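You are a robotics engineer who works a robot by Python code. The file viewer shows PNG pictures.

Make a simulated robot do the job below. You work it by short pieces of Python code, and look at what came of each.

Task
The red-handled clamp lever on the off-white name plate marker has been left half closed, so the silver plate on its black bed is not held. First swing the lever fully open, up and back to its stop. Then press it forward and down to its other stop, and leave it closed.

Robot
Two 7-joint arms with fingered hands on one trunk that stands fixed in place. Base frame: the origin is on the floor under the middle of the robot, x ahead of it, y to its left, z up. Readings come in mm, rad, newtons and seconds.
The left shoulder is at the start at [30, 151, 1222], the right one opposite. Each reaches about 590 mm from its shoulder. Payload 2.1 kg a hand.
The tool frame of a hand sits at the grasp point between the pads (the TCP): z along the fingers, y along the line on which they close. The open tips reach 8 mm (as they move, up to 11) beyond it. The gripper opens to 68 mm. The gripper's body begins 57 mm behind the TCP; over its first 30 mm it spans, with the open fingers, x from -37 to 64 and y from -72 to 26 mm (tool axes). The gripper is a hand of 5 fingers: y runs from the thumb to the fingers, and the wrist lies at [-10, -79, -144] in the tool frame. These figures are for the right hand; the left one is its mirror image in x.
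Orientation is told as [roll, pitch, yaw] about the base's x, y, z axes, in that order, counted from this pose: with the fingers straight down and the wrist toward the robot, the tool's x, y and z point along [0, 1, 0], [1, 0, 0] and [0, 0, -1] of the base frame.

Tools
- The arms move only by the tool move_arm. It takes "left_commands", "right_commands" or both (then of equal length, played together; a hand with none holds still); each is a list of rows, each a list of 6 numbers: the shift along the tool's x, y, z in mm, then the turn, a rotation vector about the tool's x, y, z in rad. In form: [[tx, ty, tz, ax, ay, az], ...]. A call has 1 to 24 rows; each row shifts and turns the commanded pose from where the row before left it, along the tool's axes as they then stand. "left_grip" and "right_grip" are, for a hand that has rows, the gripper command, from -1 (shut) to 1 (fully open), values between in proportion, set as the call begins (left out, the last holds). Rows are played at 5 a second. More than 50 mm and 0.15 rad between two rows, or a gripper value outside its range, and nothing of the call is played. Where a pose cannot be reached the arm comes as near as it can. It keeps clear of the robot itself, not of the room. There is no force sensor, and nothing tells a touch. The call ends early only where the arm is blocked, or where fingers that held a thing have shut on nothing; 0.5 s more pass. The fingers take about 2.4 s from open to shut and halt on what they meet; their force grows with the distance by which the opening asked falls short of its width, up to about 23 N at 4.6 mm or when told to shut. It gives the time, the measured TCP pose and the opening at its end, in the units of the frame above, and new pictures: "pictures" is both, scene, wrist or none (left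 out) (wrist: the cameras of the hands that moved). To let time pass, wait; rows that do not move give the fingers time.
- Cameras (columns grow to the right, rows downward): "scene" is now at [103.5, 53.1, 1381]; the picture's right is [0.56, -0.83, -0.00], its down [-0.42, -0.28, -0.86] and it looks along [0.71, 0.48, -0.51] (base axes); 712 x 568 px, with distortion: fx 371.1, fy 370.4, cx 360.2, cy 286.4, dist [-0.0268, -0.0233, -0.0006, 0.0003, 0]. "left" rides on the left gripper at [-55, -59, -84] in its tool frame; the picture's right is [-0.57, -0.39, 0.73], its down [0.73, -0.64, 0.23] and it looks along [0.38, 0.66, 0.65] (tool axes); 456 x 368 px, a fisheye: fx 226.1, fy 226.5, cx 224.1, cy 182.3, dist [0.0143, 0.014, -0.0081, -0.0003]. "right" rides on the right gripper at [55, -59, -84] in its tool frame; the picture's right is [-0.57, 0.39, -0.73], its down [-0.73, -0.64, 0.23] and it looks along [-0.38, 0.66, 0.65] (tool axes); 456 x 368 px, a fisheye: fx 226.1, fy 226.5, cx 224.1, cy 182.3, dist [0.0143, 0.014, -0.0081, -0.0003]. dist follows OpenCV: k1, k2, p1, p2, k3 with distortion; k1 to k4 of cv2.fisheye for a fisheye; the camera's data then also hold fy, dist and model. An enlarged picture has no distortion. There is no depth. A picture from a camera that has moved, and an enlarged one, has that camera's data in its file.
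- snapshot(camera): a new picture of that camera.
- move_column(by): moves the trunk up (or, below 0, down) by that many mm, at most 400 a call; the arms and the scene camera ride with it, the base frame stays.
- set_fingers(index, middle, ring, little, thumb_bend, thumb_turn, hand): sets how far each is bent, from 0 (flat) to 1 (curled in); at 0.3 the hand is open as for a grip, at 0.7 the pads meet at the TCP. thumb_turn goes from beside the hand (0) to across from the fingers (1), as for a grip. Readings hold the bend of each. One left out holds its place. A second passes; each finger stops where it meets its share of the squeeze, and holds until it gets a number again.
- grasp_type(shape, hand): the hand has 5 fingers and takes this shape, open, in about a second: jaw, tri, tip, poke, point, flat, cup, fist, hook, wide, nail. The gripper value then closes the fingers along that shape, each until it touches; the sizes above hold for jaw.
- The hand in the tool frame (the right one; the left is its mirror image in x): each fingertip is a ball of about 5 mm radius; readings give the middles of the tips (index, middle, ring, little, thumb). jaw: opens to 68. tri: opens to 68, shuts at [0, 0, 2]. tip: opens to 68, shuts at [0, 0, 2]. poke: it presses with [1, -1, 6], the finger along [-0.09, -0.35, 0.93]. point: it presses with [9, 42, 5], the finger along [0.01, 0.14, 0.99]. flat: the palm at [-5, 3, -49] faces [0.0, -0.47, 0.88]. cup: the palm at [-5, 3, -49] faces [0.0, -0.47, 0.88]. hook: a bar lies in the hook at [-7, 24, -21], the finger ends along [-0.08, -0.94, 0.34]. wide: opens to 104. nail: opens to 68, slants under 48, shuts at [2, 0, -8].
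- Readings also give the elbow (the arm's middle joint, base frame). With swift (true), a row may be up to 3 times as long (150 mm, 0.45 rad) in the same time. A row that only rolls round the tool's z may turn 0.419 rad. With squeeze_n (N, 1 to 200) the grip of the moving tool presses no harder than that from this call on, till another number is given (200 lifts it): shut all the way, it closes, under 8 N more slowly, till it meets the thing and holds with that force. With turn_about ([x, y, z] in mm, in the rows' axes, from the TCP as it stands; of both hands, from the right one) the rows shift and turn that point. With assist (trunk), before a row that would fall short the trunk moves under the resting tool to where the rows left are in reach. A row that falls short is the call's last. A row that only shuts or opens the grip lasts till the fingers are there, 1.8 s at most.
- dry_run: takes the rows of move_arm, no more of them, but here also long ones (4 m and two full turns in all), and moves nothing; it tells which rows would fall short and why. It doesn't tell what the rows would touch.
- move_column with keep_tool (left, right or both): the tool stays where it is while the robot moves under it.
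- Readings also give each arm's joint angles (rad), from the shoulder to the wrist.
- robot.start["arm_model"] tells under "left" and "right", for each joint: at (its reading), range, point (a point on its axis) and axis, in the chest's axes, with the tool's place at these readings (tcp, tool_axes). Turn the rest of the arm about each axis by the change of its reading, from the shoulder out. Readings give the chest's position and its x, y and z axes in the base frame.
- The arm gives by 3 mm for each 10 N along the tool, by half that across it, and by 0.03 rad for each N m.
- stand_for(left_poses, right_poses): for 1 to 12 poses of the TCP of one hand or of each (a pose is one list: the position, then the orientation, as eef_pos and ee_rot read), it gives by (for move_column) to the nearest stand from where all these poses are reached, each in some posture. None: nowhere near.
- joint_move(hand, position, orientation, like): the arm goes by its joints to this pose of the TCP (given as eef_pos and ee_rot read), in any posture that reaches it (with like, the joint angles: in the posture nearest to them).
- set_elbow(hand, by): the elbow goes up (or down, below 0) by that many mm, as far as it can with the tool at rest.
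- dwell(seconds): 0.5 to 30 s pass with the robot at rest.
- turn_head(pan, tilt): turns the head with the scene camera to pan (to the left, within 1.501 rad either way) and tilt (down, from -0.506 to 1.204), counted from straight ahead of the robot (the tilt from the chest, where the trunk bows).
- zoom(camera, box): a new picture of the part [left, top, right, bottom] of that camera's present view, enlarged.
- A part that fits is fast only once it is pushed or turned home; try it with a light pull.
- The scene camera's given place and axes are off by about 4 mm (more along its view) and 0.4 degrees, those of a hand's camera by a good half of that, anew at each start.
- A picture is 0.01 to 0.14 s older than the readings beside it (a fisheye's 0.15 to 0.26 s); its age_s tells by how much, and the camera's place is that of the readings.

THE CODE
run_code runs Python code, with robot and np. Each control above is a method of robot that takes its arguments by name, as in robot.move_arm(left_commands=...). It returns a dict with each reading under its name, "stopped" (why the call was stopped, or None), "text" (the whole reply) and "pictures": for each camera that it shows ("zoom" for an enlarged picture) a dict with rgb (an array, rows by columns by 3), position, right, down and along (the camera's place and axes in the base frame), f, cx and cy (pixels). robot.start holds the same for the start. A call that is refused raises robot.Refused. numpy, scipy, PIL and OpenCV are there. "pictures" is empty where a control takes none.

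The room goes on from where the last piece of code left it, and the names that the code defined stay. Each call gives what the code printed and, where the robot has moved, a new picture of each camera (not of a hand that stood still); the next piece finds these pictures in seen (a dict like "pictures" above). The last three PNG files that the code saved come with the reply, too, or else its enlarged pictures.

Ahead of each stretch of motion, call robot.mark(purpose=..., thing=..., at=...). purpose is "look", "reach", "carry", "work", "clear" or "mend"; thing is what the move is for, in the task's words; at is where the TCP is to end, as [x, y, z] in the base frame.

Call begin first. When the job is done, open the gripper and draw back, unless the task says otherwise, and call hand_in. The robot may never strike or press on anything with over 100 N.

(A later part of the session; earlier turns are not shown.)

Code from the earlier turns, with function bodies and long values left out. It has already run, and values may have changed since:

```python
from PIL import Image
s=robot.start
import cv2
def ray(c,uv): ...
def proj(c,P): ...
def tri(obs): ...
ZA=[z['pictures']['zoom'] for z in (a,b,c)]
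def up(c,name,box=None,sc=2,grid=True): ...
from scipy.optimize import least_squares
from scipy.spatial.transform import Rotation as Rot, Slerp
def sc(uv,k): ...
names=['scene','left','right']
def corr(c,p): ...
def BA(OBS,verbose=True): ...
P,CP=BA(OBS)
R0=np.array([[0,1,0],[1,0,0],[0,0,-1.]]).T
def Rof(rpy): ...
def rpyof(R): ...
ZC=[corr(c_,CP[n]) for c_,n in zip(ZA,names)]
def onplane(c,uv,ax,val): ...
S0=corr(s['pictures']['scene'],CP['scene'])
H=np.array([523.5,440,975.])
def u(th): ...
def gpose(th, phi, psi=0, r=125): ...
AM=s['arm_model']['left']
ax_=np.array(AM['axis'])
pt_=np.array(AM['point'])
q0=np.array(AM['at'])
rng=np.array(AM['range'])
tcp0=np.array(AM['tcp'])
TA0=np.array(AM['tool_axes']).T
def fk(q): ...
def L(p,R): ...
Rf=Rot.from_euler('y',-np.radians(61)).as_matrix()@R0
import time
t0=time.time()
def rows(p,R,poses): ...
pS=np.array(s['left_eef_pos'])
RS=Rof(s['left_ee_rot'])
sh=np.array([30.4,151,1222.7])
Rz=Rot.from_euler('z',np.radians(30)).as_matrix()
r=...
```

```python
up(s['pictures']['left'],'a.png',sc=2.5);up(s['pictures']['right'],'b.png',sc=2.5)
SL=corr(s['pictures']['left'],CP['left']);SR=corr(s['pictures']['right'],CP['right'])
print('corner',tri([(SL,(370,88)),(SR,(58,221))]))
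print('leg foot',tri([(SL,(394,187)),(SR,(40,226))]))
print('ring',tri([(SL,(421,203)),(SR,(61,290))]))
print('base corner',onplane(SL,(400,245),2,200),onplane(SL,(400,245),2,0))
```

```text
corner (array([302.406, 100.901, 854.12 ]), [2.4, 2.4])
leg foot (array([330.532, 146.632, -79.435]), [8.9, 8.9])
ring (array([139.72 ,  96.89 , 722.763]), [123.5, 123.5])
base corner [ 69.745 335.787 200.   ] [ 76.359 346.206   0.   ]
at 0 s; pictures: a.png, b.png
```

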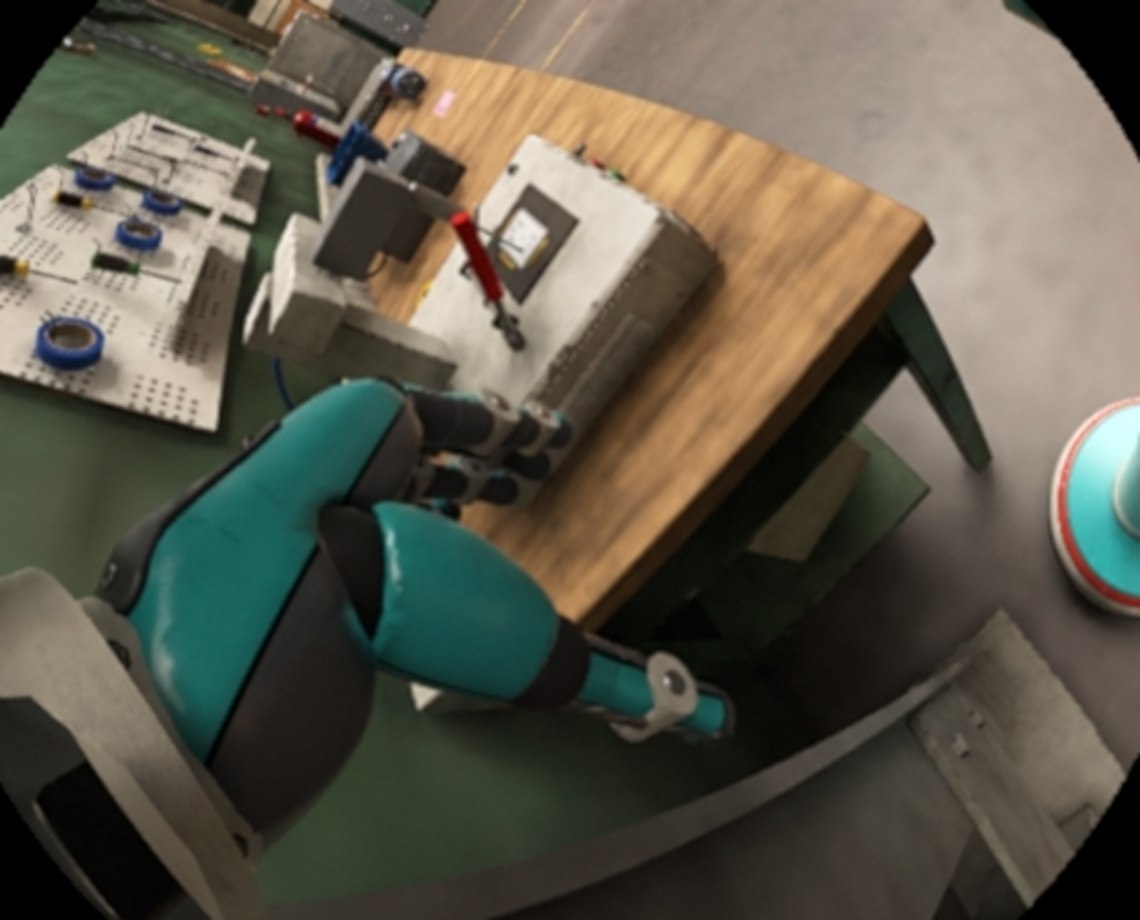

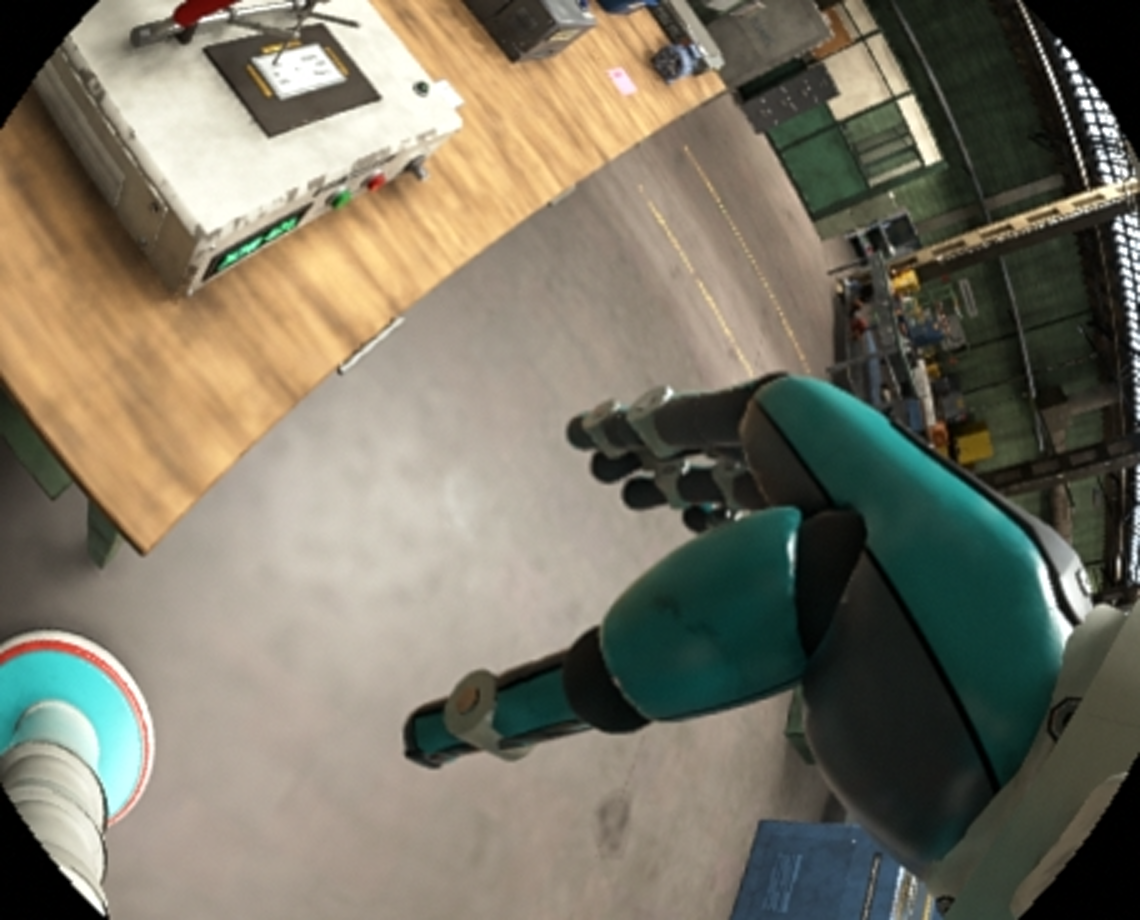

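```python
def virt(c,along,upv,f,W=900,Hh=900):
    al=np.array(along,float);al/=np.linalg.norm(al);ri=np.cross(al,upv);ri/=np.linalg.norm(ri);dn=np.cross(al,ri)
    uu,vv=np.meshgrid(np.arange(W)-W/2,np.arange(Hh)-Hh/2)
    D=al+uu[...,None]/f*ri+vv[...,None]/f*dn
    m=proj(c,np.array(c['position'])+100*D.reshape(-1,3)).reshape(Hh,W,2).astype(np.float32)
    m[(D@np.array(c['along']))<=0.02]=-5
    return dict(rgb=cv2.remap(np.ascontiguousarray(c['rgb']),m[...,0],m[...,1],cv2.INTER_CUBIC),position=c['position'],right=ri,down=dn,along=al,f=f,cx=W/2,cy=Hh/2)
v=virt(SL,[0,.6,-1],[1,0,0],450);Image.fromarray((255*(v['rgb']/255.)**.6).astype(np.uint8)).save('a.png')
zz=robot.zoom(camera='left',box=[320,220,456,368])['pictures']['zoom'];up(zz,'b.png',sc=2)
for uv in [(1001,609),(1140,785),(972,658),(910,712),(1030,905),(700,795),(350,905),(600,880),(800,775)]:
    uv=np.array(uv)/2.5;print(uv,ray(SL,uv)[1],onplane(SL,uv,2,10))
```

```text
[400.4 243.6] [ 0.036  0.047 -0.998] [ 79.91  339.525  10.   ]
[456. 314.] [-0.326  0.035 -0.945] [-409.355  326.643   10.   ]
[388.8 263.2] [ 0.009  0.132 -0.991] [ 45.256 449.248  10.   ]
[364.  284.8] [ 0.006  0.26  -0.966] [ 41.597 623.613  10.   ]
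[412. 362.] [-0.365  0.252 -0.897] [-487.635  638.615   10.   ]
[280. 318.] [ 0.085  0.581 -0.809] [ 168.682 1198.931   10.   ]
[140. 362.] [ 0.112  0.933 -0.341] [ 456.221 3788.66    10.   ]
[240. 352.] [ 0.029  0.738 -0.674] [  88.572 1681.326   10.   ]
[320. 310.] [ 0.027  0.449 -0.893] [ 72.677 923.27   10.   ]
at 0 s; pictures: a.png, b.png
```

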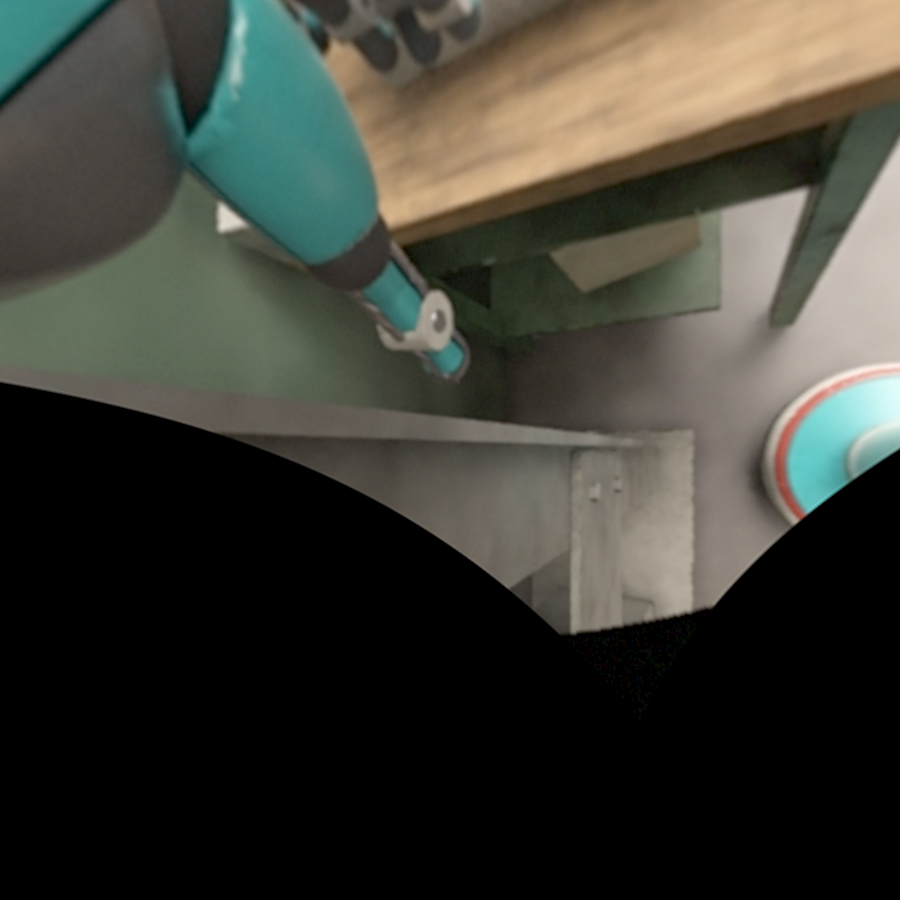

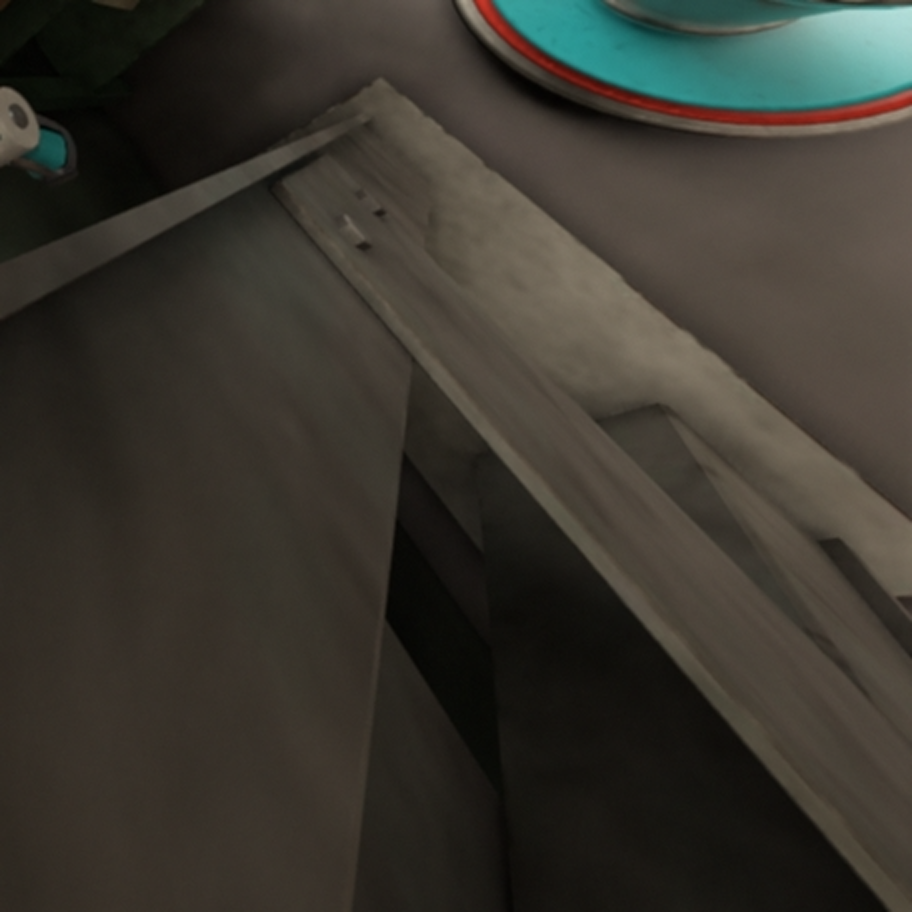

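```python
zc=corr(zz,CP['left'])
for uv in [(372,116),(380,78),(272,188),(330,152)]:
    uv=np.array(uv)/2;print(uv,ray(zc,uv)[1],onplane(zc,uv,2,0),onplane(zc,uv,2,250))
WR=np.array([10,-79,-144.])
def gp(th,phi,psi,r,dz=2):
    p,R=gpose(th,phi,psi,r);return p+R[:,2]*dz,R
for by,sx in ((-120,38.5),(-150,41),(-180,44)):
  shh=np.array([sx,151,1222+by])
  for r in (100,115):
    for phi in (75,82,90):
      for psi in (0,10):
        ths=[t for t in range(80,125) if np.linalg.norm(gp(t,phi,psi,r)[0]+gp(t,phi,psi,r)[1]@WR-shh)<421]
        p,R=gp(19,phi,psi,r)
        print(by,r,phi,psi,'max',max(ths) if ths else None,'wrist',p+R@WR,'thumb',p+R@[0,-42,-25],p+R@[5,-44,-55])
```

```text
[186.  58.] [ 0.006  0.096 -0.995] [ 40.805 402.906   0.   ] [ 39.417 378.91  250.   ]
[190.  39.] [ 0.037  0.048 -0.998] [ 81.765 341.434   0.   ] [ 72.452 329.332 250.   ]
[136.  94.] [-0.006  0.27  -0.963] [ 25.355 641.845   0.   ] [ 26.957 571.613 250.   ]
[165.  76.] [-0.005  0.173 -0.985] [ 27.326 506.104   0.   ] [ 28.547 462.138 250.   ]
-120 100 75 0 max 98 wrist [365.892 342.025 966.9  ] thumb [490.413 334.178 974.827] [460.918 340.805 978.714]
-120 100 75 10 max 96 wrist [366.55  316.004 975.86 ] thumb [490.916 328.746 976.697] [461.    330.458 982.277]
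-120 100 82 0 max 105 wrist [371.887 335.868 949.018] thumb [494.879 332.949 971.258] [464.892 338.392 971.705]
-120 100 82 10 max 102 wrist [372.454 310.831 957.639] thumb [495.313 328.25  972.876] [464.914 328.697 975.043]
-120 100 90 0 max 108 wrist [381.5   329.183 929.605] thumb [500.5   331.774 967.845] [470.5   335.851 964.326]
-120 100 90 10 max 105 wrist [381.921 305.725 937.683] thumb [500.849 327.998 969.145] [470.437 327.077 967.347]
-120 115 75 0 max 97 wrist [365.892 327.842 971.784] thumb [490.413 319.995 979.71 ] [460.918 326.622 983.597]
-120 115 75 10 max 96 wrist [366.55  301.821 980.744] thumb [490.916 314.563 981.581] [461.    316.275 987.16 ]
-120 115 82 0 max 103 wrist [371.887 321.685 953.902] thumb [494.879 318.767 976.142] [464.892 324.209 976.589]
-120 115 82 10 max 100 wrist [372.454 296.648 962.522] thumb [495.313 314.067 977.76 ] [464.914 314.514 979.927]
-120 115 90 0 max 106 wrist [381.5   315.001 934.489] thumb [500.5   317.592 972.729] [470.5   321.668 969.21 ]
-120 115 90 10 max 103 wrist [381.921 291.542 942.566] thumb [500.849 313.815 974.029] [470.437 312.894 972.231]
-150 100 75 0 max 101 wrist [365.892 342.025 966.9  ] thumb [490.413 334.178 974.827] [460.918 340.805 978.714]
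-150 100 75 10 max 97 wrist [366.55  316.004 975.86 ] thumb [490.916 328.746 976.697] [461.    330.458 982.277]
-150 100 82 0 max 107 wrist [371.887 335.868 949.018] thumb [494.879 332.949 971.258] [464.892 338.392 971.705]
-150 100 82 10 max 102 wrist [372.454 310.831 957.639] thumb [495.313 328.25  972.876] [464.914 328.697 975.043]
-150 100 90 0 max 110 wrist [381.5   329.183 929.605] thumb [500.5   331.774 967.845] [470.5   335.851 964.326]
-150 100 90 10 max 105 wrist [381.921 305.725 937.683] thumb [500.849 327.998 969.145] [470.437 327.077 967.347]
-150 115 75 0 max 99 wrist [365.892 327.842 971.784] thumb [490.413 319.995 979.71 ] [460.918 326.622 983.597]
-150 115 75 10 max 96 wrist [366.55  301.821 980.744] thumb [490.916 314.563 981.581] [461.    316.275 987.16 ]
-150 115 82 0 max 104 wrist [371.887 321.685 953.902] thumb [494.879 318.767 976.142] [464.892 324.209 976.589]
-150 115 82 10 max 100 wrist [372.454 296.648 962.522] thumb [495.313 314.067 977.76 ] [464.914 314.514 979.927]
-150 115 90 0 max 107 wrist [381.5   315.001 934.489] thumb [500.5   317.592 972.729] [470.5   321.668 969.21 ]
-150 115 90 10 max 103 wrist [381.921 291.542 942.566] thumb [500.849 313.815 974.029] [470.437 312.894 972.231]
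-180 100 75 0 max 102 wrist [365.892 342.025 966.9  ] thumb [490.413 334.178 974.827] [460.918 340.805 978.714]
-180 100 75 10 max 97 wrist [366.55  316.004 975.86 ] thumb [490.916 328.746 976.697] [461.    330.458 982.277]
-180 100 82 0 max 108 wrist [371.887 335.868 949.018] thumb [494.879 332.949 971.258] [464.892 338.392 971.705]
-180 100 82 10 max 102 wrist [372.454 310.831 957.639] thumb [495.313 328.25  972.876] [464.914 328.697 975.043]
-180 100 90 0 max 111 wrist [381.5   329.183 929.605] thumb [500.5   331.774 967.845] [470.5   335.851 964.326]
-180 100 90 10 max 105 wrist [381.921 305.725 937.683] thumb [500.849 327.998 969.145] [470.437 327.077 967.347]
-180 115 75 0 max 99 wrist [365.892 327.842 971.784] thumb [490.413 319.995 979.71 ] [460.918 326.622 983.597]
-180 115 75 10 max 95 wrist [366.55  301.821 980.744] thumb [490.916 314.563 981.581] [461.    316.275 987.16 ]
-180 115 82 0 max 104 wrist [371.887 321.685 953.902] thumb [494.879 318.767 976.142] [464.892 324.209 976.589]
-180 115 82 10 max 99 wrist [372.454 296.648 962.522] thumb [495.313 314.067 977.76 ] [464.914 314.514 979.927]
-180 115 90 0 max 107 wrist [381.5   315.001 934.489] thumb [500.5   317.592 972.729] [470.5   321.668 969.21 ]
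-180 115 90 10 max 102 wrist [381.921 291.542 942.566] thumb [500.849 313.815 974.029] [470.437 312.894 972.231]
at 0 s; pictures: none, as the robot has not moved
```

```python
PHI,RG=80,115
Cp=np.array(s['chest position']);CR=np.array(s['chest axes']).T
def fkb(q,Cp=Cp,CR=CR):
    p,R,J=fk(q);return Cp+CR@p,CR@R,Cp+J@CR.T
def ik(p,R,qi,q3=None,Cp=Cp,CR=CR):
    def res(q):
        p2,R2,J=fkb(q,Cp,CR)
        return np.r_[p2-p,200*Rot.from_matrix(R.T@R2).as_rotvec(),(q-qi)*.05,[] if q3 is None else [50*(q[2]-q3)]]
    o=least_squares(res,np.clip(qi,rng[:,0]+1e-3,rng[:,1]-1e-3),bounds=(rng[:,0],rng[:,1]))
    return o.x,np.linalg.norm(o.fun[:6])
print(fkb(q0)[0],pS)
pg,Rg=gp(55.4,PHI,0,RG)
pre=pg-Rg[:,2]*55
print(pg,pre,rpyof(Rg),Rg)
UP=np.array([0,0,150.])
for q3 in (-2.0,-1.5,-1.0,-0.5,0,0.6):
  for sgn in (1,-1):
    best=None
    for q5 in (-2,0,2):
        q,e=ik(pre+UP,Rg,np.array([1.2,.6,q3,1.2,q5,sgn*.7,0]),q3)
        if e<1 and q[5]*sgn>0: best=q;break
    if best is None: continue
    W=np.array([fkb(q0+(best-q0)*t)[2][5] for t in np.linspace(0,1,41)])
    Tt=np.array([fkb(q0+(best-q0)*t)[0] for t in np.linspace(0,1,41)])
    print(q3,best,'elbow',fkb(best)[2][3].round(),'min d post',np.hypot(W[:,0]-40,W[:,1]-400).min().round(),'len',np.linalg.norm(np.diff(Tt,axis=0),axis=1).sum().round())
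    print('   wrist',W[[4,8,12,20,30]].round().tolist());print('   tcp',Tt[[8,16,24,32,36]].round().tolist())
    q=best
    for th_ in (55,90,100,55,20):
        q,e=ik(gp(th_,PHI,0,RG)[0]+UP-[11,0,0],gp(th_,PHI,0,RG)[1],q,q3);print('      ',th_,q,round(e,1))
```

```text
[  87.843  330.545 1207.88 ] [  90.3  332.6 1207. ]
[ 525.47   374.412 1069.463] [ 471.305  382.274 1074.887] [-1.452 -0.593  1.36 ] [[ 0.     0.174  0.985]
 [ 0.568  0.811 -0.143]
 [-0.823  0.559 -0.099]]
-2.0 [ 1.819  1.271 -2.     1.462  2.533  0.741  0.133] elbow [ 117.  353. 1229.] min d post 68.0 len 1219.0
   wrist [[-8.0, 317.0, 1396.0], [-4.0, 285.0, 1439.0], [24.0, 250.0, 1473.0], [139.0, 202.0, 1491.0], [296.0, 231.0, 1385.0]]
   tcp [[-31.0, 392.0, 1316.0], [-44.0, 334.0, 1501.0], [136.0, 249.0, 1605.0], [384.0, 261.0, 1498.0], [459.0, 313.0, 1372.0]]
       55 [ 1.742  1.036 -2.     1.156  2.514  0.706  0.263] 0.0
       90 [ 1.823  0.979 -2.029  0.777  2.862  0.25   0.574] 6.4
       100 [ 1.809  0.925 -1.997  0.591  0.591 -0.103  3.002] 0.4
       55 [ 1.643  1.094 -1.725  1.267 -0.424 -0.672  3.002] 20.0
       20 [ 1.488  1.006 -1.87   1.222 -0.984 -0.914  3.002] 16.4
-1.5 [ 1.436  1.291 -1.5    1.462  2.523  0.672 -0.017] elbow [ 114.  354. 1209.] min d post 68.0 len 1140.0
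   wrist [[-1.0, 325.0, 1390.0], [9.0, 302.0, 1428.0], [38.0, 278.0, 1460.0], [146.0, 241.0, 1477.0], [292.0, 256.0, 1376.0]]
   tcp [[-20.0, 401.0, 1300.0], [-28.0, 374.0, 1478.0], [144.0, 308.0, 1586.0], [380.0, 301.0, 1488.0], [454.0, 332.0, 1367.0]]
       55 [ 1.445  1.063 -1.5    1.156  2.444  0.607  0.055] 0.0
       90 [ 1.597  0.987 -1.559  0.741  2.862  0.215  0.271] 11.9
       100 [ 1.66   0.678 -1.5    0.035  2.468 -0.219  0.727] 4.3
       55 [ 1.445  1.063 -1.5    1.156  2.444  0.607  0.055] 0.0
       20 [ 1.249  0.972 -1.5    1.069  1.852  0.788  0.017] 0.0
-1.0 [ 1.058  1.253 -1.     1.462  2.53   0.6   -0.189] elbow [ 113.  352. 1187.] min d post 68.0 len 1056.0
   wrist [[8.0, 332.0, 1384.0], [22.0, 318.0, 1417.0], [53.0, 303.0, 1444.0], [154.0, 278.0, 1456.0], [288.0, 283.0, 1363.0]]
   tcp [[-8.0, 410.0, 1284.0], [-10.0, 412.0, 1450.0], [153.0, 366.0, 1556.0], [375.0, 343.0, 1470.0], [448.0, 355.0, 1358.0]]
       55 [ 1.156  1.014 -1.     1.156  2.406  0.497 -0.184] 0.0
       90 [ 1.389  0.946 -1.102  0.726  2.862  0.204 -0.036] 18.0
       100 [ 1.65   0.676 -1.     0.035  1.951 -0.227  0.75 ] 4.3
       55 [ 1.156  1.014 -1.     1.156  2.406  0.497 -0.184] 0.0
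       20 [ 0.987  0.921 -1.     1.068  1.603  0.617 -0.025] 0.0
-1.0 [ 1.058  1.253 -1.     1.462 -0.613 -0.6    2.954] elbow [ 113.  352. 1187.] min d post 68.0 len 1213.0
   wrist [[8.0, 332.0, 1384.0], [22.0, 318.0, 1417.0], [53.0, 303.0, 1444.0], [155.0, 278.0, 1456.0], [288.0, 284.0, 1363.0]]
   tcp [[-61.0, 312.0, 1275.0], [-53.0, 225.0, 1457.0], [173.0, 165.0, 1551.0], [420.0, 227.0, 1429.0], [475.0, 301.0, 1322.0]]
       55 [ 1.156  1.014 -1.     1.155 -0.738 -0.497  2.959] 0.0
       90 [ 1.376  0.981 -1.     0.833  0.25  -0.31   2.516] 0.0
       100 [ 1.466  0.913 -1.     0.599  0.802 -0.266  2.06 ] 0.0
       55 [ 1.156  1.014 -1.     1.156  2.406  0.497 -0.184] 0.0
       20 [ 0.987  0.921 -1.     1.068  1.603  0.617 -0.025] 0.0
-0.5 [ 0.742  1.126 -0.5    1.462  2.59   0.497 -0.486] elbow [ 115.  343. 1156.] min d post 67.0 len 968.0
   wrist [[16.0, 337.0, 1378.0], [36.0, 332.0, 1404.0], [68.0, 325.0, 1425.0], [161.0, 312.0, 1431.0], [280.0, 312.0, 1347.0]]
   tcp [[5.0, 419.0, 1268.0], [12.0, 448.0, 1418.0], [165.0, 424.0, 1517.0], [371.0, 389.0, 1445.0], [441.0, 381.0, 1346.0]]
       55 [ 0.931  0.871 -0.5    1.156  2.449  0.357 -0.568] 0.0
       90 [ 1.225  0.849 -0.656  0.73   2.862  0.218 -0.381] 24.7
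       100 [ 1.643  0.67  -0.5    0.035  1.451 -0.235  0.755] 4.3
       55 [ 0.931  0.871 -0.5    1.156  2.449  0.357 -0.568] 0.0
       20 [ 0.786  0.778 -0.5    1.068  1.201  0.411  0.047] 0.0
-0.5 [ 0.742  1.125 -0.5    1.462 -0.553 -0.497  2.657] elbow [ 115.  343. 1156.] min d post 67.0 len 1128.0
   wrist [[16.0, 337.0, 1378.0], [36.0, 332.0, 1404.0], [68.0, 325.0, 1425.0], [161.0, 312.0, 1431.0], [280.0, 312.0, 1347.0]]
   tcp [[-49.0, 323.0, 1263.0], [-46.0, 267.0, 1439.0], [159.0, 225.0, 1541.0], [400.0, 265.0, 1436.0], [462.0, 318.0, 1329.0]]
       55 [ 0.93   0.871 -0.5    1.155 -0.694 -0.357  2.576] 0.0
       90 [ 1.204  0.869 -0.5    0.833  0.349 -0.359  2.035] 0.0
       100 [ 1.341  0.826 -0.5    0.599  0.695 -0.354  1.752] 0.0
       55 [ 0.93   0.871 -0.5    1.155 -0.694 -0.357  2.576] 0.0
       20 [ 0.772  0.801 -0.518  1.135 -1.741 -0.41   3.002] 6.2
0 [ 0.603  0.817  0.     1.462 -0.2   -0.362  1.878] elbow [ 131.  310. 1109.] min d post 58.0 len 1026.0
   wrist [[25.0, 342.0, 1373.0], [50.0, 342.0, 1392.0], [84.0, 341.0, 1405.0], [168.0, 338.0, 1403.0], [271.0, 336.0, 1328.0]]
   tcp [[-29.0, 343.0, 1248.0], [-40.0, 328.0, 1403.0], [125.0, 308.0, 1519.0], [359.0, 319.0, 1451.0], [440.0, 345.0, 1348.0]]
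       55 [ 0.841  0.611 -0.     1.156 -0.202 -0.217  1.626] 0.0
       90 [ 1.139  0.685 -0.     0.833  0.365 -0.433  1.534] 0.0
       100 [ 1.294  0.693  0.     0.598  0.521 -0.44   1.437] 0.0
       55 [ 0.841  0.611  0.     1.156 -0.202 -0.217  1.626] 0.0
       20 [0.708 0.535 0.    1.068 0.105 0.237 0.733] 0.0
0.6 [ 0.796  0.276  0.6    1.462  0.567 -0.514  0.348] elbow [ 187.  224. 1086.] min d post 53.0 len 882.0
   wrist [[34.0, 345.0, 1369.0], [65.0, 350.0, 1381.0], [100.0, 353.0, 1387.0], [178.0, 355.0, 1373.0], [267.0, 353.0, 1305.0]]
   tcp [[3.0, 381.0, 1232.0], [-6.0, 424.0, 1351.0], [122.0, 443.0, 1455.0], [330.0, 428.0, 1422.0], [418.0, 408.0, 1340.0]]
       55 [ 0.967  0.237  0.6    1.156  0.699 -0.364  0.051] 0.0
       90 [ 1.232  0.429  0.6    0.833  0.263 -0.526  0.932] 0.0
       100 [ 1.361  0.516  0.6    0.598  0.248 -0.516  1.033] 0.0
       55 [ 0.967  0.237  0.6    1.156  0.699 -0.364  0.051] 0.0
       20 [ 0.818  0.201  0.6    1.069  1.775 -0.483 -1.518] 0.0
at 0 s; pictures: none, as the robot has not moved
```

```python
def bez(pts,t):
    pts=[np.array(p,float) for p in pts]
    while len(pts)>1: pts=[a_*(1-t)+b_*t for a_,b_ in zip(pts[:-1],pts[1:])]
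    return pts[0]
def approach(pe,Re,n=8,pw=1.3):
    sl=Slerp([0,1],Rot.from_matrix([RS,Re]));out=[]
    w0=pS+RS@WR;w1=pe+Re@WR
    for t in np.linspace(0,1,n+1)[1:]:
        R=sl(t**pw).as_matrix();w=bez([w0,w0+[90,-60,0],w1+[-100,-10,50],w1],t);out.append((w-R@WR,R))
    return out
def short(r): return r['left hand would fall short'] if 'left hand would fall short' in r else r['text'].split('\n')[0]
for by,dx in ((120,8.5),(150,11),(180,14)):
  off=np.array([-dx,0,by])
  for phi,psi in ((80,0),(80,-6),(75,-6),(75,-12),(85,0)):
    pg,Rg=gp(55.4,phi,psi,RG);pre=pg-Rg[:,2]*55
    ps=approach(pre+off,Rg)
    for th_ in (55.4,65,75,85,90,95,100,105,90,70,55,40,30,20,14):
        p,R=gp(th_,phi,psi,RG);ps.append((p+off,R))
    r=robot.dry_run(left_commands=rows(pS,RS,ps));print(by,phi,psi,r['text'].split('\n')[0][:210])
```

```text
120 80 0 left hand would fall short: row 8, 9, 10, 11, 12, 13, 18, 19, 20, 21, 22, 23 (row 8: joint 3, 5 at its end (1 is at the shoulder); short by 28.0 mm and 0.209 rad; another posture of the arm reaches the last pos
120 80 -6 left hand would fall short: row 8, 9, 10, 11, 12, 13, 14, 15, 16, 17, 18, 19, 20, 21, 22, 23 (row 8: joint 3, 5 at its end (1 is at the shoulder); short by 27.0 mm and 0.192 rad; another posture of the arm reac
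120 75 -6 left hand would fall short: row 8, 9, 10, 11, 12, 13, 16, 18, 19, 20, 21, 22, 23 (row 8: joint 3, 5 at its end (1 is at the shoulder); short by 10.0 mm and 0.07 rad; another posture of the arm reaches the last 
120 75 -12 left hand would fall short: row 8, 9, 10, 11, 12, 13, 14, 15, 16, 17, 18, 19, 20, 21, 22, 23 (row 8: joint 3, 5 at its end (1 is at the shoulder); short by 14.0 mm and 0.087 rad; another posture of the arm reac
120 85 0 left hand would fall short: row 7, 8, 9, 10, 11, 12, 13, 14, 15, 16, 17, 18, 19, 20, 21, 22, 23 (row 7: joint 3, 5 at its end (1 is at the shoulder); short by 10.0 mm and 0.052 rad; another posture of the arm r
150 80 0 left hand would fall short: row 8, 9, 10, 11, 12, 16, 18, 19, 20, 21, 22, 23 (row 8: joint 3, 5 at its end (1 is at the shoulder); short by 20.0 mm and 0.14 rad; another posture of the arm reaches the last pose
150 80 -6 left hand would fall short: row 8, 9, 10, 11, 12, 13, 14, 15, 17, 18, 19, 20, 21, 22, 23 (row 8: joint 3, 5 at its end (1 is at the shoulder); short by 18.0 mm and 0.122 rad; another posture of the arm reaches 
150 75 -6 left hand would fall short: row 9, 10, 11, 12, 18, 19, 20, 21, 22, 23 (row 9: joint 3, 5 at its end (1 is at the shoulder); short by 56.0 mm and 0.0 rad; another posture of the arm reaches the last pose; with a
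150 75 -12 left hand would fall short: row 8, 9, 10, 11, 12, 13, 14, 15, 16, 17, 18, 19, 20, 21, 22, 23 (row 8: joint 3, 5 at its end (1 is at the shoulder); short by 4.0 mm and 0.035 rad; another posture of the arm reach
150 85 0 left hand would fall short: row 8, 9, 10, 11, 12, 13, 14, 15, 16, 17, 18, 19, 20, 21, 22, 23 (row 8: joint 3, 5 at its end (1 is at the shoulder); short by 38.0 mm and 0.279 rad; another posture of the arm reac
180 80 0 left hand would fall short: row 8, 9, 10, 11, 12, 16, 18, 19, 20, 21, 22, 23 (row 8: joint 3, 5 at its end (1 is at the shoulder); short by 14.0 mm and 0.087 rad; another posture of the arm reaches the last pos
180 80 -6 left hand would fall short: row 8, 9, 10, 11, 12, 13, 18, 19, 20, 21, 22, 23 (row 8: joint 3, 5 at its end (1 is at the shoulder); short by 10.0 mm and 0.07 rad; another posture of the arm reaches the last pose
180 75 -6 left hand would fall short: row 9, 10, 11, 16, 18, 19, 20, 21, 22, 23 (row 9: joint 3, 5 at its end (1 is at the shoulder); short by 35.0 mm and 0.0 rad; another posture of the arm reaches the last pose; with a
180 75 -12 left hand would fall short: row 9, 10, 11, 12, 18, 19, 20, 21, 22, 23 (row 9: joint 3, 5 at its end (1 is at the shoulder); short by 38.0 mm and 0.0 rad; another posture of the arm reaches the last pose; with a
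180 85 0 left hand would fall short: row 8, 9, 10, 11, 12, 13, 14, 15, 16, 18, 19, 20, 21, 22, 23 (row 8: joint 3, 5 at its end (1 is at the shoulder); short by 32.0 mm and 0.244 rad; another posture of the arm reaches
at 0 s; pictures: scene
```

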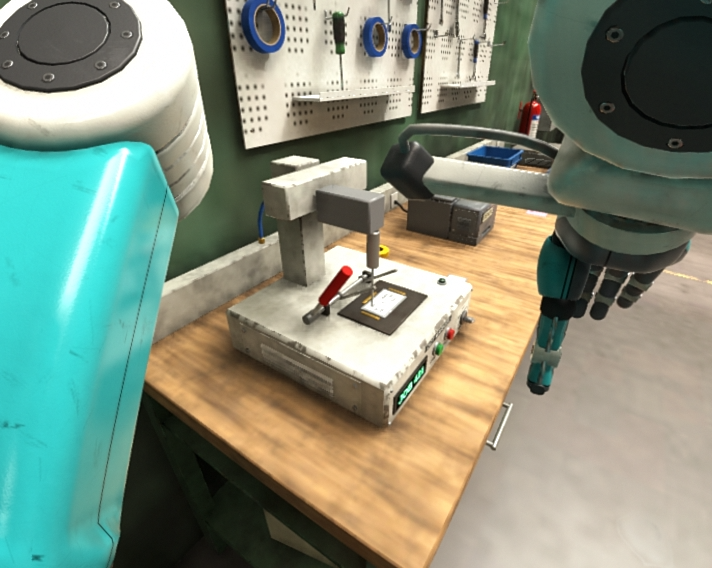

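```python
def jac(q,Cp=Cp,CR=CR):
    R=np.eye(3);t=np.zeros(3);A=[];J=[]
    for i in range(7):
        a_=ax_[i]/np.linalg.norm(ax_[i]);J.append(R@pt_[i]+t);A.append(R@a_)
        Ri=Rot.from_rotvec(a_*(q[i]-q0[i])).as_matrix();t=t+R@(pt_[i]-Ri@pt_[i]);R=R@Ri
    p=R@tcp0+t;A=np.array(A);J=np.array(J)
    return Cp+CR@p,CR@R@TA0,np.vstack([CR@np.cross(A,p-J).T,200*CR@A.T])
def track(q,poses,sub=8,Cp=Cp,CR=CR):
    q=np.array(q,float);out=[];p,R,_=jac(q,Cp,CR)
    for p2,R2 in poses:
        sl=Slerp([0,1],Rot.from_matrix([R,R2]))
        for t in np.linspace(0,1,sub+1)[1:]:
            pt=p+(p2-p)*t;Rt=sl(t).as_matrix()
            for it in range(12):
                pc,Rc,J=jac(q,Cp,CR);e=np.r_[pt-pc,200*Rot.from_matrix(Rt@Rc.T).as_rotvec()]
                if np.linalg.norm(e)<.2: break
                q=np.clip(q+J.T@np.linalg.solve(J@J.T+100*np.eye(6),e),rng[:,0],rng[:,1])
        out.append((q.copy(),np.linalg.norm(e)));p,R=p2,R2
    return out
off=np.array([-11,0,150.])
pg,Rg=gp(55.4,80,0,RG);pre=pg-Rg[:,2]*55
ap=approach(pre+off,Rg)
tr=track(q0,ap)
for (q,e),(p,R) in zip(tr,ap): print(q,round(e,1),p.round(),fkb(q)[2][3].round())
ths=(55.4,70,85,90,100,90,70,55,40,30,20,14)
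for qi in ([.8,.28,.6,1.46,.57,-.5,.35],[.7,.5,.3,1.46,.2,-.4,1],[1,.1,1.0,1.46,.6,-.6,0],[1.4,1.3,-1.5,1.46,2.5,.67,0]):
    q,e=ik(pre+off,Rg,np.array(qi),qi[2]);print('start',q)
    for th_,(q,e) in zip(ths,track(q,[(gp(t,80,0,RG)[0]+off,gp(t,80,0,RG)[1]) for t in ths])): print('  ',th_,q,round(e,1),(fkb(q)[2][3]-off).round())
```

```text
[2.245 0.076 1.071 2.325 1.271 2.007 0.766] 0.1 [ 137.  311. 1210.] [ 198.  190. 1359.]
[ 2.199 -0.076  1.215  2.375  1.51   2.007  1.045] 0.2 [ 190.  299. 1210.] [ 209.  158. 1351.]
[ 2.157 -0.173  1.395  2.371  1.834  1.96   1.323] 0.2 [ 244.  296. 1209.] [ 216.  138. 1339.]
[ 2.146 -0.213  1.605  2.306  2.164  1.835  1.543] 0.2 [ 297.  301. 1208.] [ 219.  130. 1333.]
[ 2.138 -0.191  1.805  2.182  2.468  1.678  1.684] 0.2 [ 348.  314. 1208.] [ 223.  134. 1327.]
[ 2.116 -0.124  1.974  2.007  2.743  1.517  1.762] 0.2 [ 393.  333. 1211.] [ 228.  147. 1319.]
[2.252 0.099 2.304 1.789 2.862 1.314 1.55 ] 5.0 [ 431.  357. 1217.] [ 214.  191. 1337.]
[2.293 0.39  2.566 1.541 2.862 1.204 1.285] 31.5 [ 460.  382. 1225.] [ 197.  247. 1329.]
start [ 0.746  0.288  0.6    1.535  0.552 -0.542  0.408]
   55.4 [ 0.919  0.321  0.458  1.155  0.6   -0.303  0.32 ] 0.0 [212. 230. 959.]
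   70 [ 1.085  0.275  0.655  1.076  0.417 -0.456  0.466] 0.2 [229. 225. 986.]
   85 [ 1.255  0.313  0.8    0.914  0.249 -0.543  0.64 ] 0.2 [ 237.  235. 1018.]
   90 [ 1.311  0.344  0.837  0.833  0.197 -0.554  0.701] 0.0 [ 237.  242. 1029.]
   100 [ 1.434  0.445  0.894  0.599  0.1   -0.534  0.828] 0.0 [ 230.  263. 1054.]
   90 [ 1.313  0.343  0.841  0.833  0.195 -0.555  0.698] 0.1 [ 237.  242. 1029.]
   70 [ 1.09   0.27   0.665  1.076  0.418 -0.459  0.453] 0.0 [230. 224. 986.]
   55 [ 0.919  0.315  0.465  1.156  0.617 -0.303  0.289] 0.0 [213. 229. 959.]
   40 [ 0.773  0.466  0.169  1.166  0.799 -0.059  0.207] 0.0 [189. 253. 945.]
   30 [ 0.728  0.581 -0.046  1.134  0.815  0.126  0.237] 0.1 [177. 270. 946.]
   20 [ 0.724  0.654 -0.222  1.069  0.752  0.291  0.279] 0.1 [172. 279. 951.]
   14 [ 0.735  0.679 -0.31   1.013  0.696  0.383  0.296] 0.0 [172. 282. 953.]
start [ 0.591  0.581  0.3    1.535  0.244 -0.398  1.131]
   55.4 [ 0.854  0.503  0.172  1.155  0.168 -0.22   1.077] 0.0 [196. 260. 960.]
   70 [ 0.963  0.513  0.231  1.076  0.24  -0.36   1.153] 0.1 [206. 263. 978.]
   85 [ 1.104  0.541  0.284  0.914  0.306 -0.462  1.219] 0.2 [ 214.  269. 1004.]
   90 [ 1.162  0.556  0.297  0.833  0.328 -0.482  1.234] 0.0 [ 215.  272. 1015.]
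   100 [ 1.312  0.6    0.31   0.599  0.386 -0.485  1.232] 0.0 [ 217.  280. 1043.]
   90 [ 1.162  0.557  0.296  0.832  0.329 -0.481  1.234] 0.1 [ 215.  272. 1015.]
   70 [ 0.964  0.513  0.232  1.076  0.241 -0.36   1.153] 0.2 [206. 263. 978.]
   55 [ 0.852  0.503  0.17   1.156  0.167 -0.215  1.074] 0.1 [196. 260. 960.]
   40 [ 0.767  0.504  0.11   1.166  0.08  -0.039  0.987] 0.1 [186. 259. 947.]
   30 [0.729 0.507 0.075 1.133 0.016 0.093 0.922] 0.0 [181. 258. 941.]
   20 [ 0.709  0.51   0.044  1.068 -0.051  0.236  0.848] 0.0 [179. 258. 938.]
   14 [ 0.707  0.513  0.027  1.012 -0.09   0.328  0.799] 0.0 [178. 259. 938.]
start [ 1.028  0.014  1.     1.535  0.6   -0.78  -0.169]
   55.4 [ 1.118  0.084  0.924  1.155  0.723 -0.518 -0.343] 0.0 [239. 189. 983.]
   70 [ 1.29   0.105  1.088  1.076  0.422 -0.576 -0.064] 0.2 [ 249.  196. 1015.]
   85 [ 1.454  0.195  1.239  0.913  0.146 -0.592  0.193] 0.0 [ 250.  217. 1047.]
   90 [ 1.502  0.242  1.284  0.833  0.056 -0.583  0.284] 0.1 [ 247.  227. 1056.]
   100 [ 1.586  0.379  1.361  0.599 -0.141 -0.531  0.5  ] 0.0 [ 235.  255. 1072.]
   90 [ 1.505  0.241  1.289  0.833  0.053 -0.583  0.28 ] 0.1 [ 247.  227. 1057.]
   70 [ 1.297  0.102  1.099  1.076  0.419 -0.579 -0.075] 0.0 [ 249.  196. 1016.]
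   55 [ 1.12   0.078  0.932  1.157  0.729 -0.522 -0.363] 0.2 [239. 188. 983.]
   40 [ 0.961  0.11   0.772  1.166  1.134 -0.459 -0.776] 0.0 [223. 192. 956.]
   30 [ 0.907  0.117  0.75   1.135  1.397 -0.495 -1.149] 0.2 [217. 193. 947.]
   20 [ 0.89   0.114  0.788  1.07   1.56  -0.602 -1.493] 0.1 [214. 194. 943.]
   14 [ 0.888  0.123  0.813  1.013  1.623 -0.677 -1.672] 0.1 [213. 196. 943.]
start [ 1.428  1.343 -1.5    1.535  2.532  0.693 -0.026]
   55.4 [ 1.44   1.064 -1.487  1.155  2.45   0.601  0.05 ] 0.0 [ 168.  329. 1052.]
   70 [ 1.503  1.068 -1.467  1.076  2.71   0.484  0.036] 0.2 [ 168.  330. 1061.]
   85 [ 1.779  1.03  -1.879  0.912  2.862  0.353  0.267] 22.9 [ 174.  326. 1086.]
   90 [ 2.042  0.9   -2.532  0.833  2.862  0.311  0.905] 4.9 [ 184.  313. 1114.]
   100 [ 1.945  0.864 -2.459  0.601  2.844  0.091  1.106] 0.1 [ 193.  306. 1103.]
   90 [ 2.053  0.89  -2.566  0.833  2.862  0.314  0.945] 2.6 [ 185.  312. 1116.]
   70 [ 2.071  0.915 -2.566  1.076  2.763  0.636  0.679] 0.1 [ 180.  315. 1117.]
   55 [ 2.018  0.9   -2.566  1.156  2.644  0.826  0.535] 0.2 [ 185.  313. 1110.]
   40 [ 1.927  0.868 -2.566  1.166  2.52   0.979  0.405] 0.1 [ 192.  309. 1099.]
   30 [ 1.851  0.84  -2.566  1.133  2.437  1.06   0.327] 0.1 [ 198.  304. 1088.]
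   20 [ 1.764  0.807 -2.566  1.069  2.355  1.125  0.257] 0.1 [ 204.  299. 1075.]
   14 [ 1.707  0.784 -2.566  1.013  2.308  1.156  0.221] 0.2 [ 207.  295. 1066.]
at 0 s; pictures: none, as the robot has not moved
```

```python
qB,e=ik(pre+off,Rg,np.array([1,.1,1.05,1.46,.6,-.6,0]),1.05);print(qB,e)
def jpath(qa,qb,n=21):
    F=[fkb(qa+(qb-qa)*t) for t in np.linspace(0,1,n)]
    Tt=np.array([f[0] for f in F]);W=np.array([f[2][5] for f in F])
    rot=sum(np.linalg.norm(Rot.from_matrix(a_[1].T@b_[1]).as_rotvec()) for a_,b_ in zip(F[:-1],F[1:]))
    return Tt,W,np.linalg.norm(np.diff(Tt,axis=0),axis=1).sum(),rot
for k,qa in enumerate([q0]+[t[0] for t in tr[:7]]):
    Tt,W,ln,rot=jpath(qa,qB);print(k,'len',ln.round(),'total',(ln+np.linalg.norm(Tt[0]-pS)).round(),'rot',round(rot,2));print('   ',Tt[::3].round().tolist());print('   ',W[::3].round().tolist())
```

```text
[ 1.067 -0.01   1.05   1.535  0.593 -0.807 -0.225] 4.323347117682384e-06
0 len 806.0 total 810.0 rot 4.69
    [[88.0, 331.0, 1208.0], [30.0, 373.0, 1207.0], [-2.0, 422.0, 1262.0], [30.0, 466.0, 1344.0], [133.0, 490.0, 1404.0], [277.0, 480.0, 1399.0], [407.0, 432.0, 1314.0]]
    [[9.0, 340.0, 1352.0], [52.0, 351.0, 1368.0], [103.0, 359.0, 1372.0], [157.0, 363.0, 1360.0], [210.0, 363.0, 1332.0], [256.0, 360.0, 1289.0], [290.0, 352.0, 1231.0]]
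1 len 778.0 total 829.0 rot 4.78
    [[137.0, 311.0, 1210.0], [79.0, 363.0, 1195.0], [39.0, 418.0, 1240.0], [58.0, 463.0, 1320.0], [148.0, 485.0, 1384.0], [282.0, 474.0, 1387.0], [408.0, 429.0, 1311.0]]
    [[46.0, 324.0, 1346.0], [84.0, 336.0, 1357.0], [128.0, 344.0, 1358.0], [175.0, 350.0, 1345.0], [220.0, 352.0, 1319.0], [261.0, 352.0, 1279.0], [291.0, 348.0, 1227.0]]
2 len 755.0 total 860.0 rot 4.95
    [[190.0, 299.0, 1210.0], [135.0, 359.0, 1179.0], [86.0, 419.0, 1211.0], [88.0, 465.0, 1286.0], [161.0, 486.0, 1357.0], [285.0, 473.0, 1373.0], [408.0, 427.0, 1307.0]]
    [[82.0, 315.0, 1333.0], [114.0, 327.0, 1339.0], [151.0, 336.0, 1338.0], [190.0, 343.0, 1326.0], [229.0, 347.0, 1303.0], [264.0, 348.0, 1268.0], [292.0, 346.0, 1222.0]]
3 len 738.0 total 896.0 rot 5.15
    [[244.0, 296.0, 1209.0], [195.0, 361.0, 1163.0], [138.0, 425.0, 1180.0], [122.0, 473.0, 1249.0], [176.0, 492.0, 1327.0], [288.0, 475.0, 1356.0], [408.0, 426.0, 1303.0]]
    [[118.0, 314.0, 1312.0], [144.0, 326.0, 1315.0], [173.0, 335.0, 1313.0], [205.0, 342.0, 1303.0], [237.0, 346.0, 1284.0], [267.0, 347.0, 1255.0], [292.0, 346.0, 1217.0]]
4 len 732.0 total 941.0 rot 5.37
    [[297.0, 301.0, 1208.0], [252.0, 368.0, 1149.0], [188.0, 434.0, 1152.0], [156.0, 484.0, 1215.0], [192.0, 501.0, 1299.0], [293.0, 480.0, 1341.0], [408.0, 426.0, 1299.0]]
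    [[155.0, 317.0, 1288.0], [173.0, 329.0, 1288.0], [195.0, 339.0, 1286.0], [219.0, 346.0, 1278.0], [244.0, 349.0, 1265.0], [270.0, 350.0, 1243.0], [292.0, 347.0, 1212.0]]
5 len 735.0 total 993.0 rot 5.6
    [[348.0, 314.0, 1208.0], [304.0, 379.0, 1138.0], [233.0, 445.0, 1128.0], [186.0, 496.0, 1186.0], [208.0, 512.0, 1274.0], [298.0, 486.0, 1326.0], [408.0, 427.0, 1294.0]]
    [[192.0, 323.0, 1261.0], [202.0, 337.0, 1260.0], [215.0, 347.0, 1259.0], [232.0, 353.0, 1254.0], [251.0, 356.0, 1246.0], [272.0, 355.0, 1231.0], [293.0, 349.0, 1207.0]]
6 len 742.0 total 1045.0 rot 5.83
    [[392.0, 333.0, 1211.0], [350.0, 393.0, 1128.0], [273.0, 458.0, 1108.0], [215.0, 509.0, 1162.0], [224.0, 523.0, 1253.0], [304.0, 492.0, 1313.0], [410.0, 429.0, 1289.0]]
    [[229.0, 331.0, 1233.0], [231.0, 346.0, 1232.0], [236.0, 357.0, 1232.0], [245.0, 363.0, 1231.0], [258.0, 365.0, 1228.0], [275.0, 361.0, 1219.0], [293.0, 352.0, 1202.0]]
7 len 815.0 total 1156.0 rot 6.04
    [[431.0, 355.0, 1215.0], [385.0, 404.0, 1111.0], [294.0, 471.0, 1074.0], [220.0, 528.0, 1126.0], [219.0, 547.0, 1227.0], [298.0, 512.0, 1300.0], [407.0, 438.0, 1286.0]]
    [[267.0, 339.0, 1208.0], [254.0, 362.0, 1201.0], [245.0, 379.0, 1201.0], [244.0, 387.0, 1206.0], [253.0, 387.0, 1210.0], [269.0, 378.0, 1210.0], [290.0, 360.0, 1200.0]]
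at 0 s; pictures: none, as the robot has not moved
```

```python
from scipy.optimize import minimize
axn=ax_/np.linalg.norm(ax_,axis=1)[:,None]
Ks=[np.array([[0,-a_[2],a_[1]],[a_[2],0,-a_[0]],[-a_[1],a_[0],0]]) for a_ in axn]
def fkv(Q,Cp=Cp,CR=CR):
    n=len(Q);R=np.tile(CR,(n,1,1));t=np.tile(Cp,(n,1));J=[]
    for i in range(7):
        J.append(R@pt_[i]+t);d=(Q[:,i]-q0[i])[:,None,None]
        Ri=np.eye(3)+np.sin(d)*Ks[i]+(1-np.cos(d))*(Ks[i]@Ks[i])
        t=t+np.einsum('nij,nj->ni',R,pt_[i]-Ri@pt_[i]);R=R@Ri
    return R@tcp0+t,R@TA0,np.stack(J,1)
def pcost(Q,show=False):
    Tt,R,J=fkv(Q);ln=np.linalg.norm(np.diff(Tt,axis=0),axis=1).sum()
    rot=np.arccos(np.clip((np.einsum('nij,nij->n',R[:-1],R[1:])-1)/2,-1,1)).sum()
    pen=0
    for X in (Tt,J[:,5]):
        d=np.hypot(np.maximum(X[:,0]-45,0),np.maximum(400-X[:,1],0));pen+=(np.maximum(80-d,0)**2).sum()*.05
    pen+=(np.maximum(170-J[:,3,1],0)**2).sum()*.05
    if show: print('len',ln.round(),'rot',rot.round(2),'pen',round(pen));print('  tcp',Tt[::3].round().tolist());print('  wrist',J[::3,5].round().tolist());print('  elbow',J[::6,3].round().tolist())
    return ln+100*rot+pen
tt=np.linspace(0,1,13)[:,None]
print('direct rot',np.linalg.norm(Rot.from_matrix(RS.T@Rg).as_rotvec()))
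for q3,qi in ((0,[.6,.8,0,1.46,-.2,-.36,1.9]),(.3,[.7,.5,.3,1.46,.2,-.4,1]),(.6,[.8,.28,.6,1.46,.57,-.5,.35]),(1.,[1,.1,1.0,1.46,.6,-.6,0])):
    qe,e=ik(pre+off,Rg,np.array(qi),q3)
    f=lambda m:pcost(np.vstack([q0+(m-q0)*tt,m+(qe-m)*tt[1:]]))
    best=min((minimize(f,np.clip(m0,rng[:,0],rng[:,1]),bounds=rng,method='L-BFGS-B') for m0 in ((q0+qe)/2,np.array([1.2,.5,.5,1.7,1.2,1.5,1]),np.array([.8,.6,.3,1.8,2,.5,1]),np.array([1.,.3,.5,2.3,1.8,1.9,1]))),key=lambda o:o.fun)
    print(q3,qe,'via',best.x);m=best.x;pcost(np.vstack([q0+(m-q0)*tt,m+(qe-m)*tt[1:]]),True)
```

```text
direct rot 1.6553532492407512
0 [ 0.53   0.88   0.     1.534 -0.241 -0.397  1.995] via [-0.052 -0.012  0.846  1.864  0.587  1.68   1.222]
len 531.0 rot 5.53 pen 53
  tcp [[88.0, 331.0, 1208.0], [67.0, 326.0, 1197.0], [60.0, 323.0, 1203.0], [72.0, 321.0, 1199.0], [84.0, 319.0, 1167.0], [215.0, 333.0, 1228.0], [340.0, 312.0, 1254.0], [429.0, 316.0, 1240.0], [460.0, 382.0, 1225.0]]
  wrist [[9.0, 340.0, 1352.0], [112.0, 342.0, 1355.0], [203.0, 339.0, 1281.0], [229.0, 331.0, 1152.0], [162.0, 317.0, 1023.0], [222.0, 325.0, 1064.0], [266.0, 327.0, 1108.0], [293.0, 332.0, 1150.0], [305.0, 344.0, 1187.0]]
  elbow [[180.0, 231.0, 1362.0], [226.0, 200.0, 1135.0], [27.0, 167.0, 1003.0], [91.0, 252.0, 1037.0], [118.0, 319.0, 1111.0]]
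0.3 [ 0.591  0.581  0.3    1.535  0.244 -0.398  1.131] via [-0.18   0.003  0.64   2.046  0.762  1.73   0.919]
len 494.0 rot 5.07 pen 42
  tcp [[88.0, 331.0, 1208.0], [66.0, 327.0, 1199.0], [59.0, 323.0, 1203.0], [68.0, 317.0, 1199.0], [75.0, 308.0, 1173.0], [196.0, 336.0, 1220.0], [316.0, 338.0, 1246.0], [411.0, 346.0, 1245.0], [460.0, 382.0, 1225.0]]
  wrist [[9.0, 340.0, 1352.0], [109.0, 331.0, 1357.0], [200.0, 318.0, 1288.0], [228.0, 301.0, 1164.0], [167.0, 280.0, 1039.0], [216.0, 293.0, 1062.0], [257.0, 307.0, 1096.0], [287.0, 324.0, 1138.0], [305.0, 344.0, 1187.0]]
  elbow [[180.0, 231.0, 1362.0], [221.0, 200.0, 1124.0], [2.0, 167.0, 1005.0], [86.0, 225.0, 1023.0], [144.0, 277.0, 1083.0]]
0.6 [ 0.746  0.288  0.6    1.535  0.552 -0.542  0.408] via [-0.249  0.016  0.444  2.244  0.922  1.764  0.675]
len 486.0 rot 4.85 pen 36
  tcp [[88.0, 331.0, 1208.0], [66.0, 329.0, 1200.0], [59.0, 324.0, 1205.0], [67.0, 315.0, 1200.0], [70.0, 304.0, 1177.0], [187.0, 338.0, 1222.0], [304.0, 360.0, 1245.0], [400.0, 376.0, 1243.0], [460.0, 382.0, 1225.0]]
  wrist [[9.0, 340.0, 1352.0], [104.0, 319.0, 1360.0], [193.0, 295.0, 1297.0], [223.0, 268.0, 1181.0], [170.0, 238.0, 1064.0], [215.0, 262.0, 1078.0], [254.0, 289.0, 1105.0], [285.0, 316.0, 1142.0], [305.0, 344.0, 1187.0]]
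  elbow [[180.0, 231.0, 1362.0], [218.0, 199.0, 1119.0], [-10.0, 165.0, 1007.0], [96.0, 196.0, 1017.0], [179.0, 227.0, 1079.0]]
1.0 [ 1.028  0.014  1.     1.535  0.6   -0.78  -0.169] via [-0.069  0.026  0.387  2.277  1.006  1.827  0.551]
len 511.0 rot 4.89 pen 38
  tcp [[88.0, 331.0, 1208.0], [69.0, 330.0, 1203.0], [65.0, 327.0, 1206.0], [74.0, 319.0, 1200.0], [78.0, 308.0, 1175.0], [176.0, 357.0, 1239.0], [283.0, 403.0, 1262.0], [384.0, 422.0, 1247.0], [460.0, 382.0, 1225.0]]
  wrist [[9.0, 340.0, 1352.0], [97.0, 317.0, 1365.0], [184.0, 290.0, 1314.0], [227.0, 259.0, 1212.0], [198.0, 227.0, 1098.0], [233.0, 263.0, 1116.0], [260.0, 298.0, 1138.0], [282.0, 326.0, 1162.0], [305.0, 344.0, 1187.0]]
  elbow [[180.0, 231.0, 1362.0], [227.0, 200.0, 1137.0], [29.0, 166.0, 1003.0], [140.0, 171.0, 1033.0], [220.0, 175.0, 1113.0]]
at 0 s; pictures: none, as the robot has not moved
```

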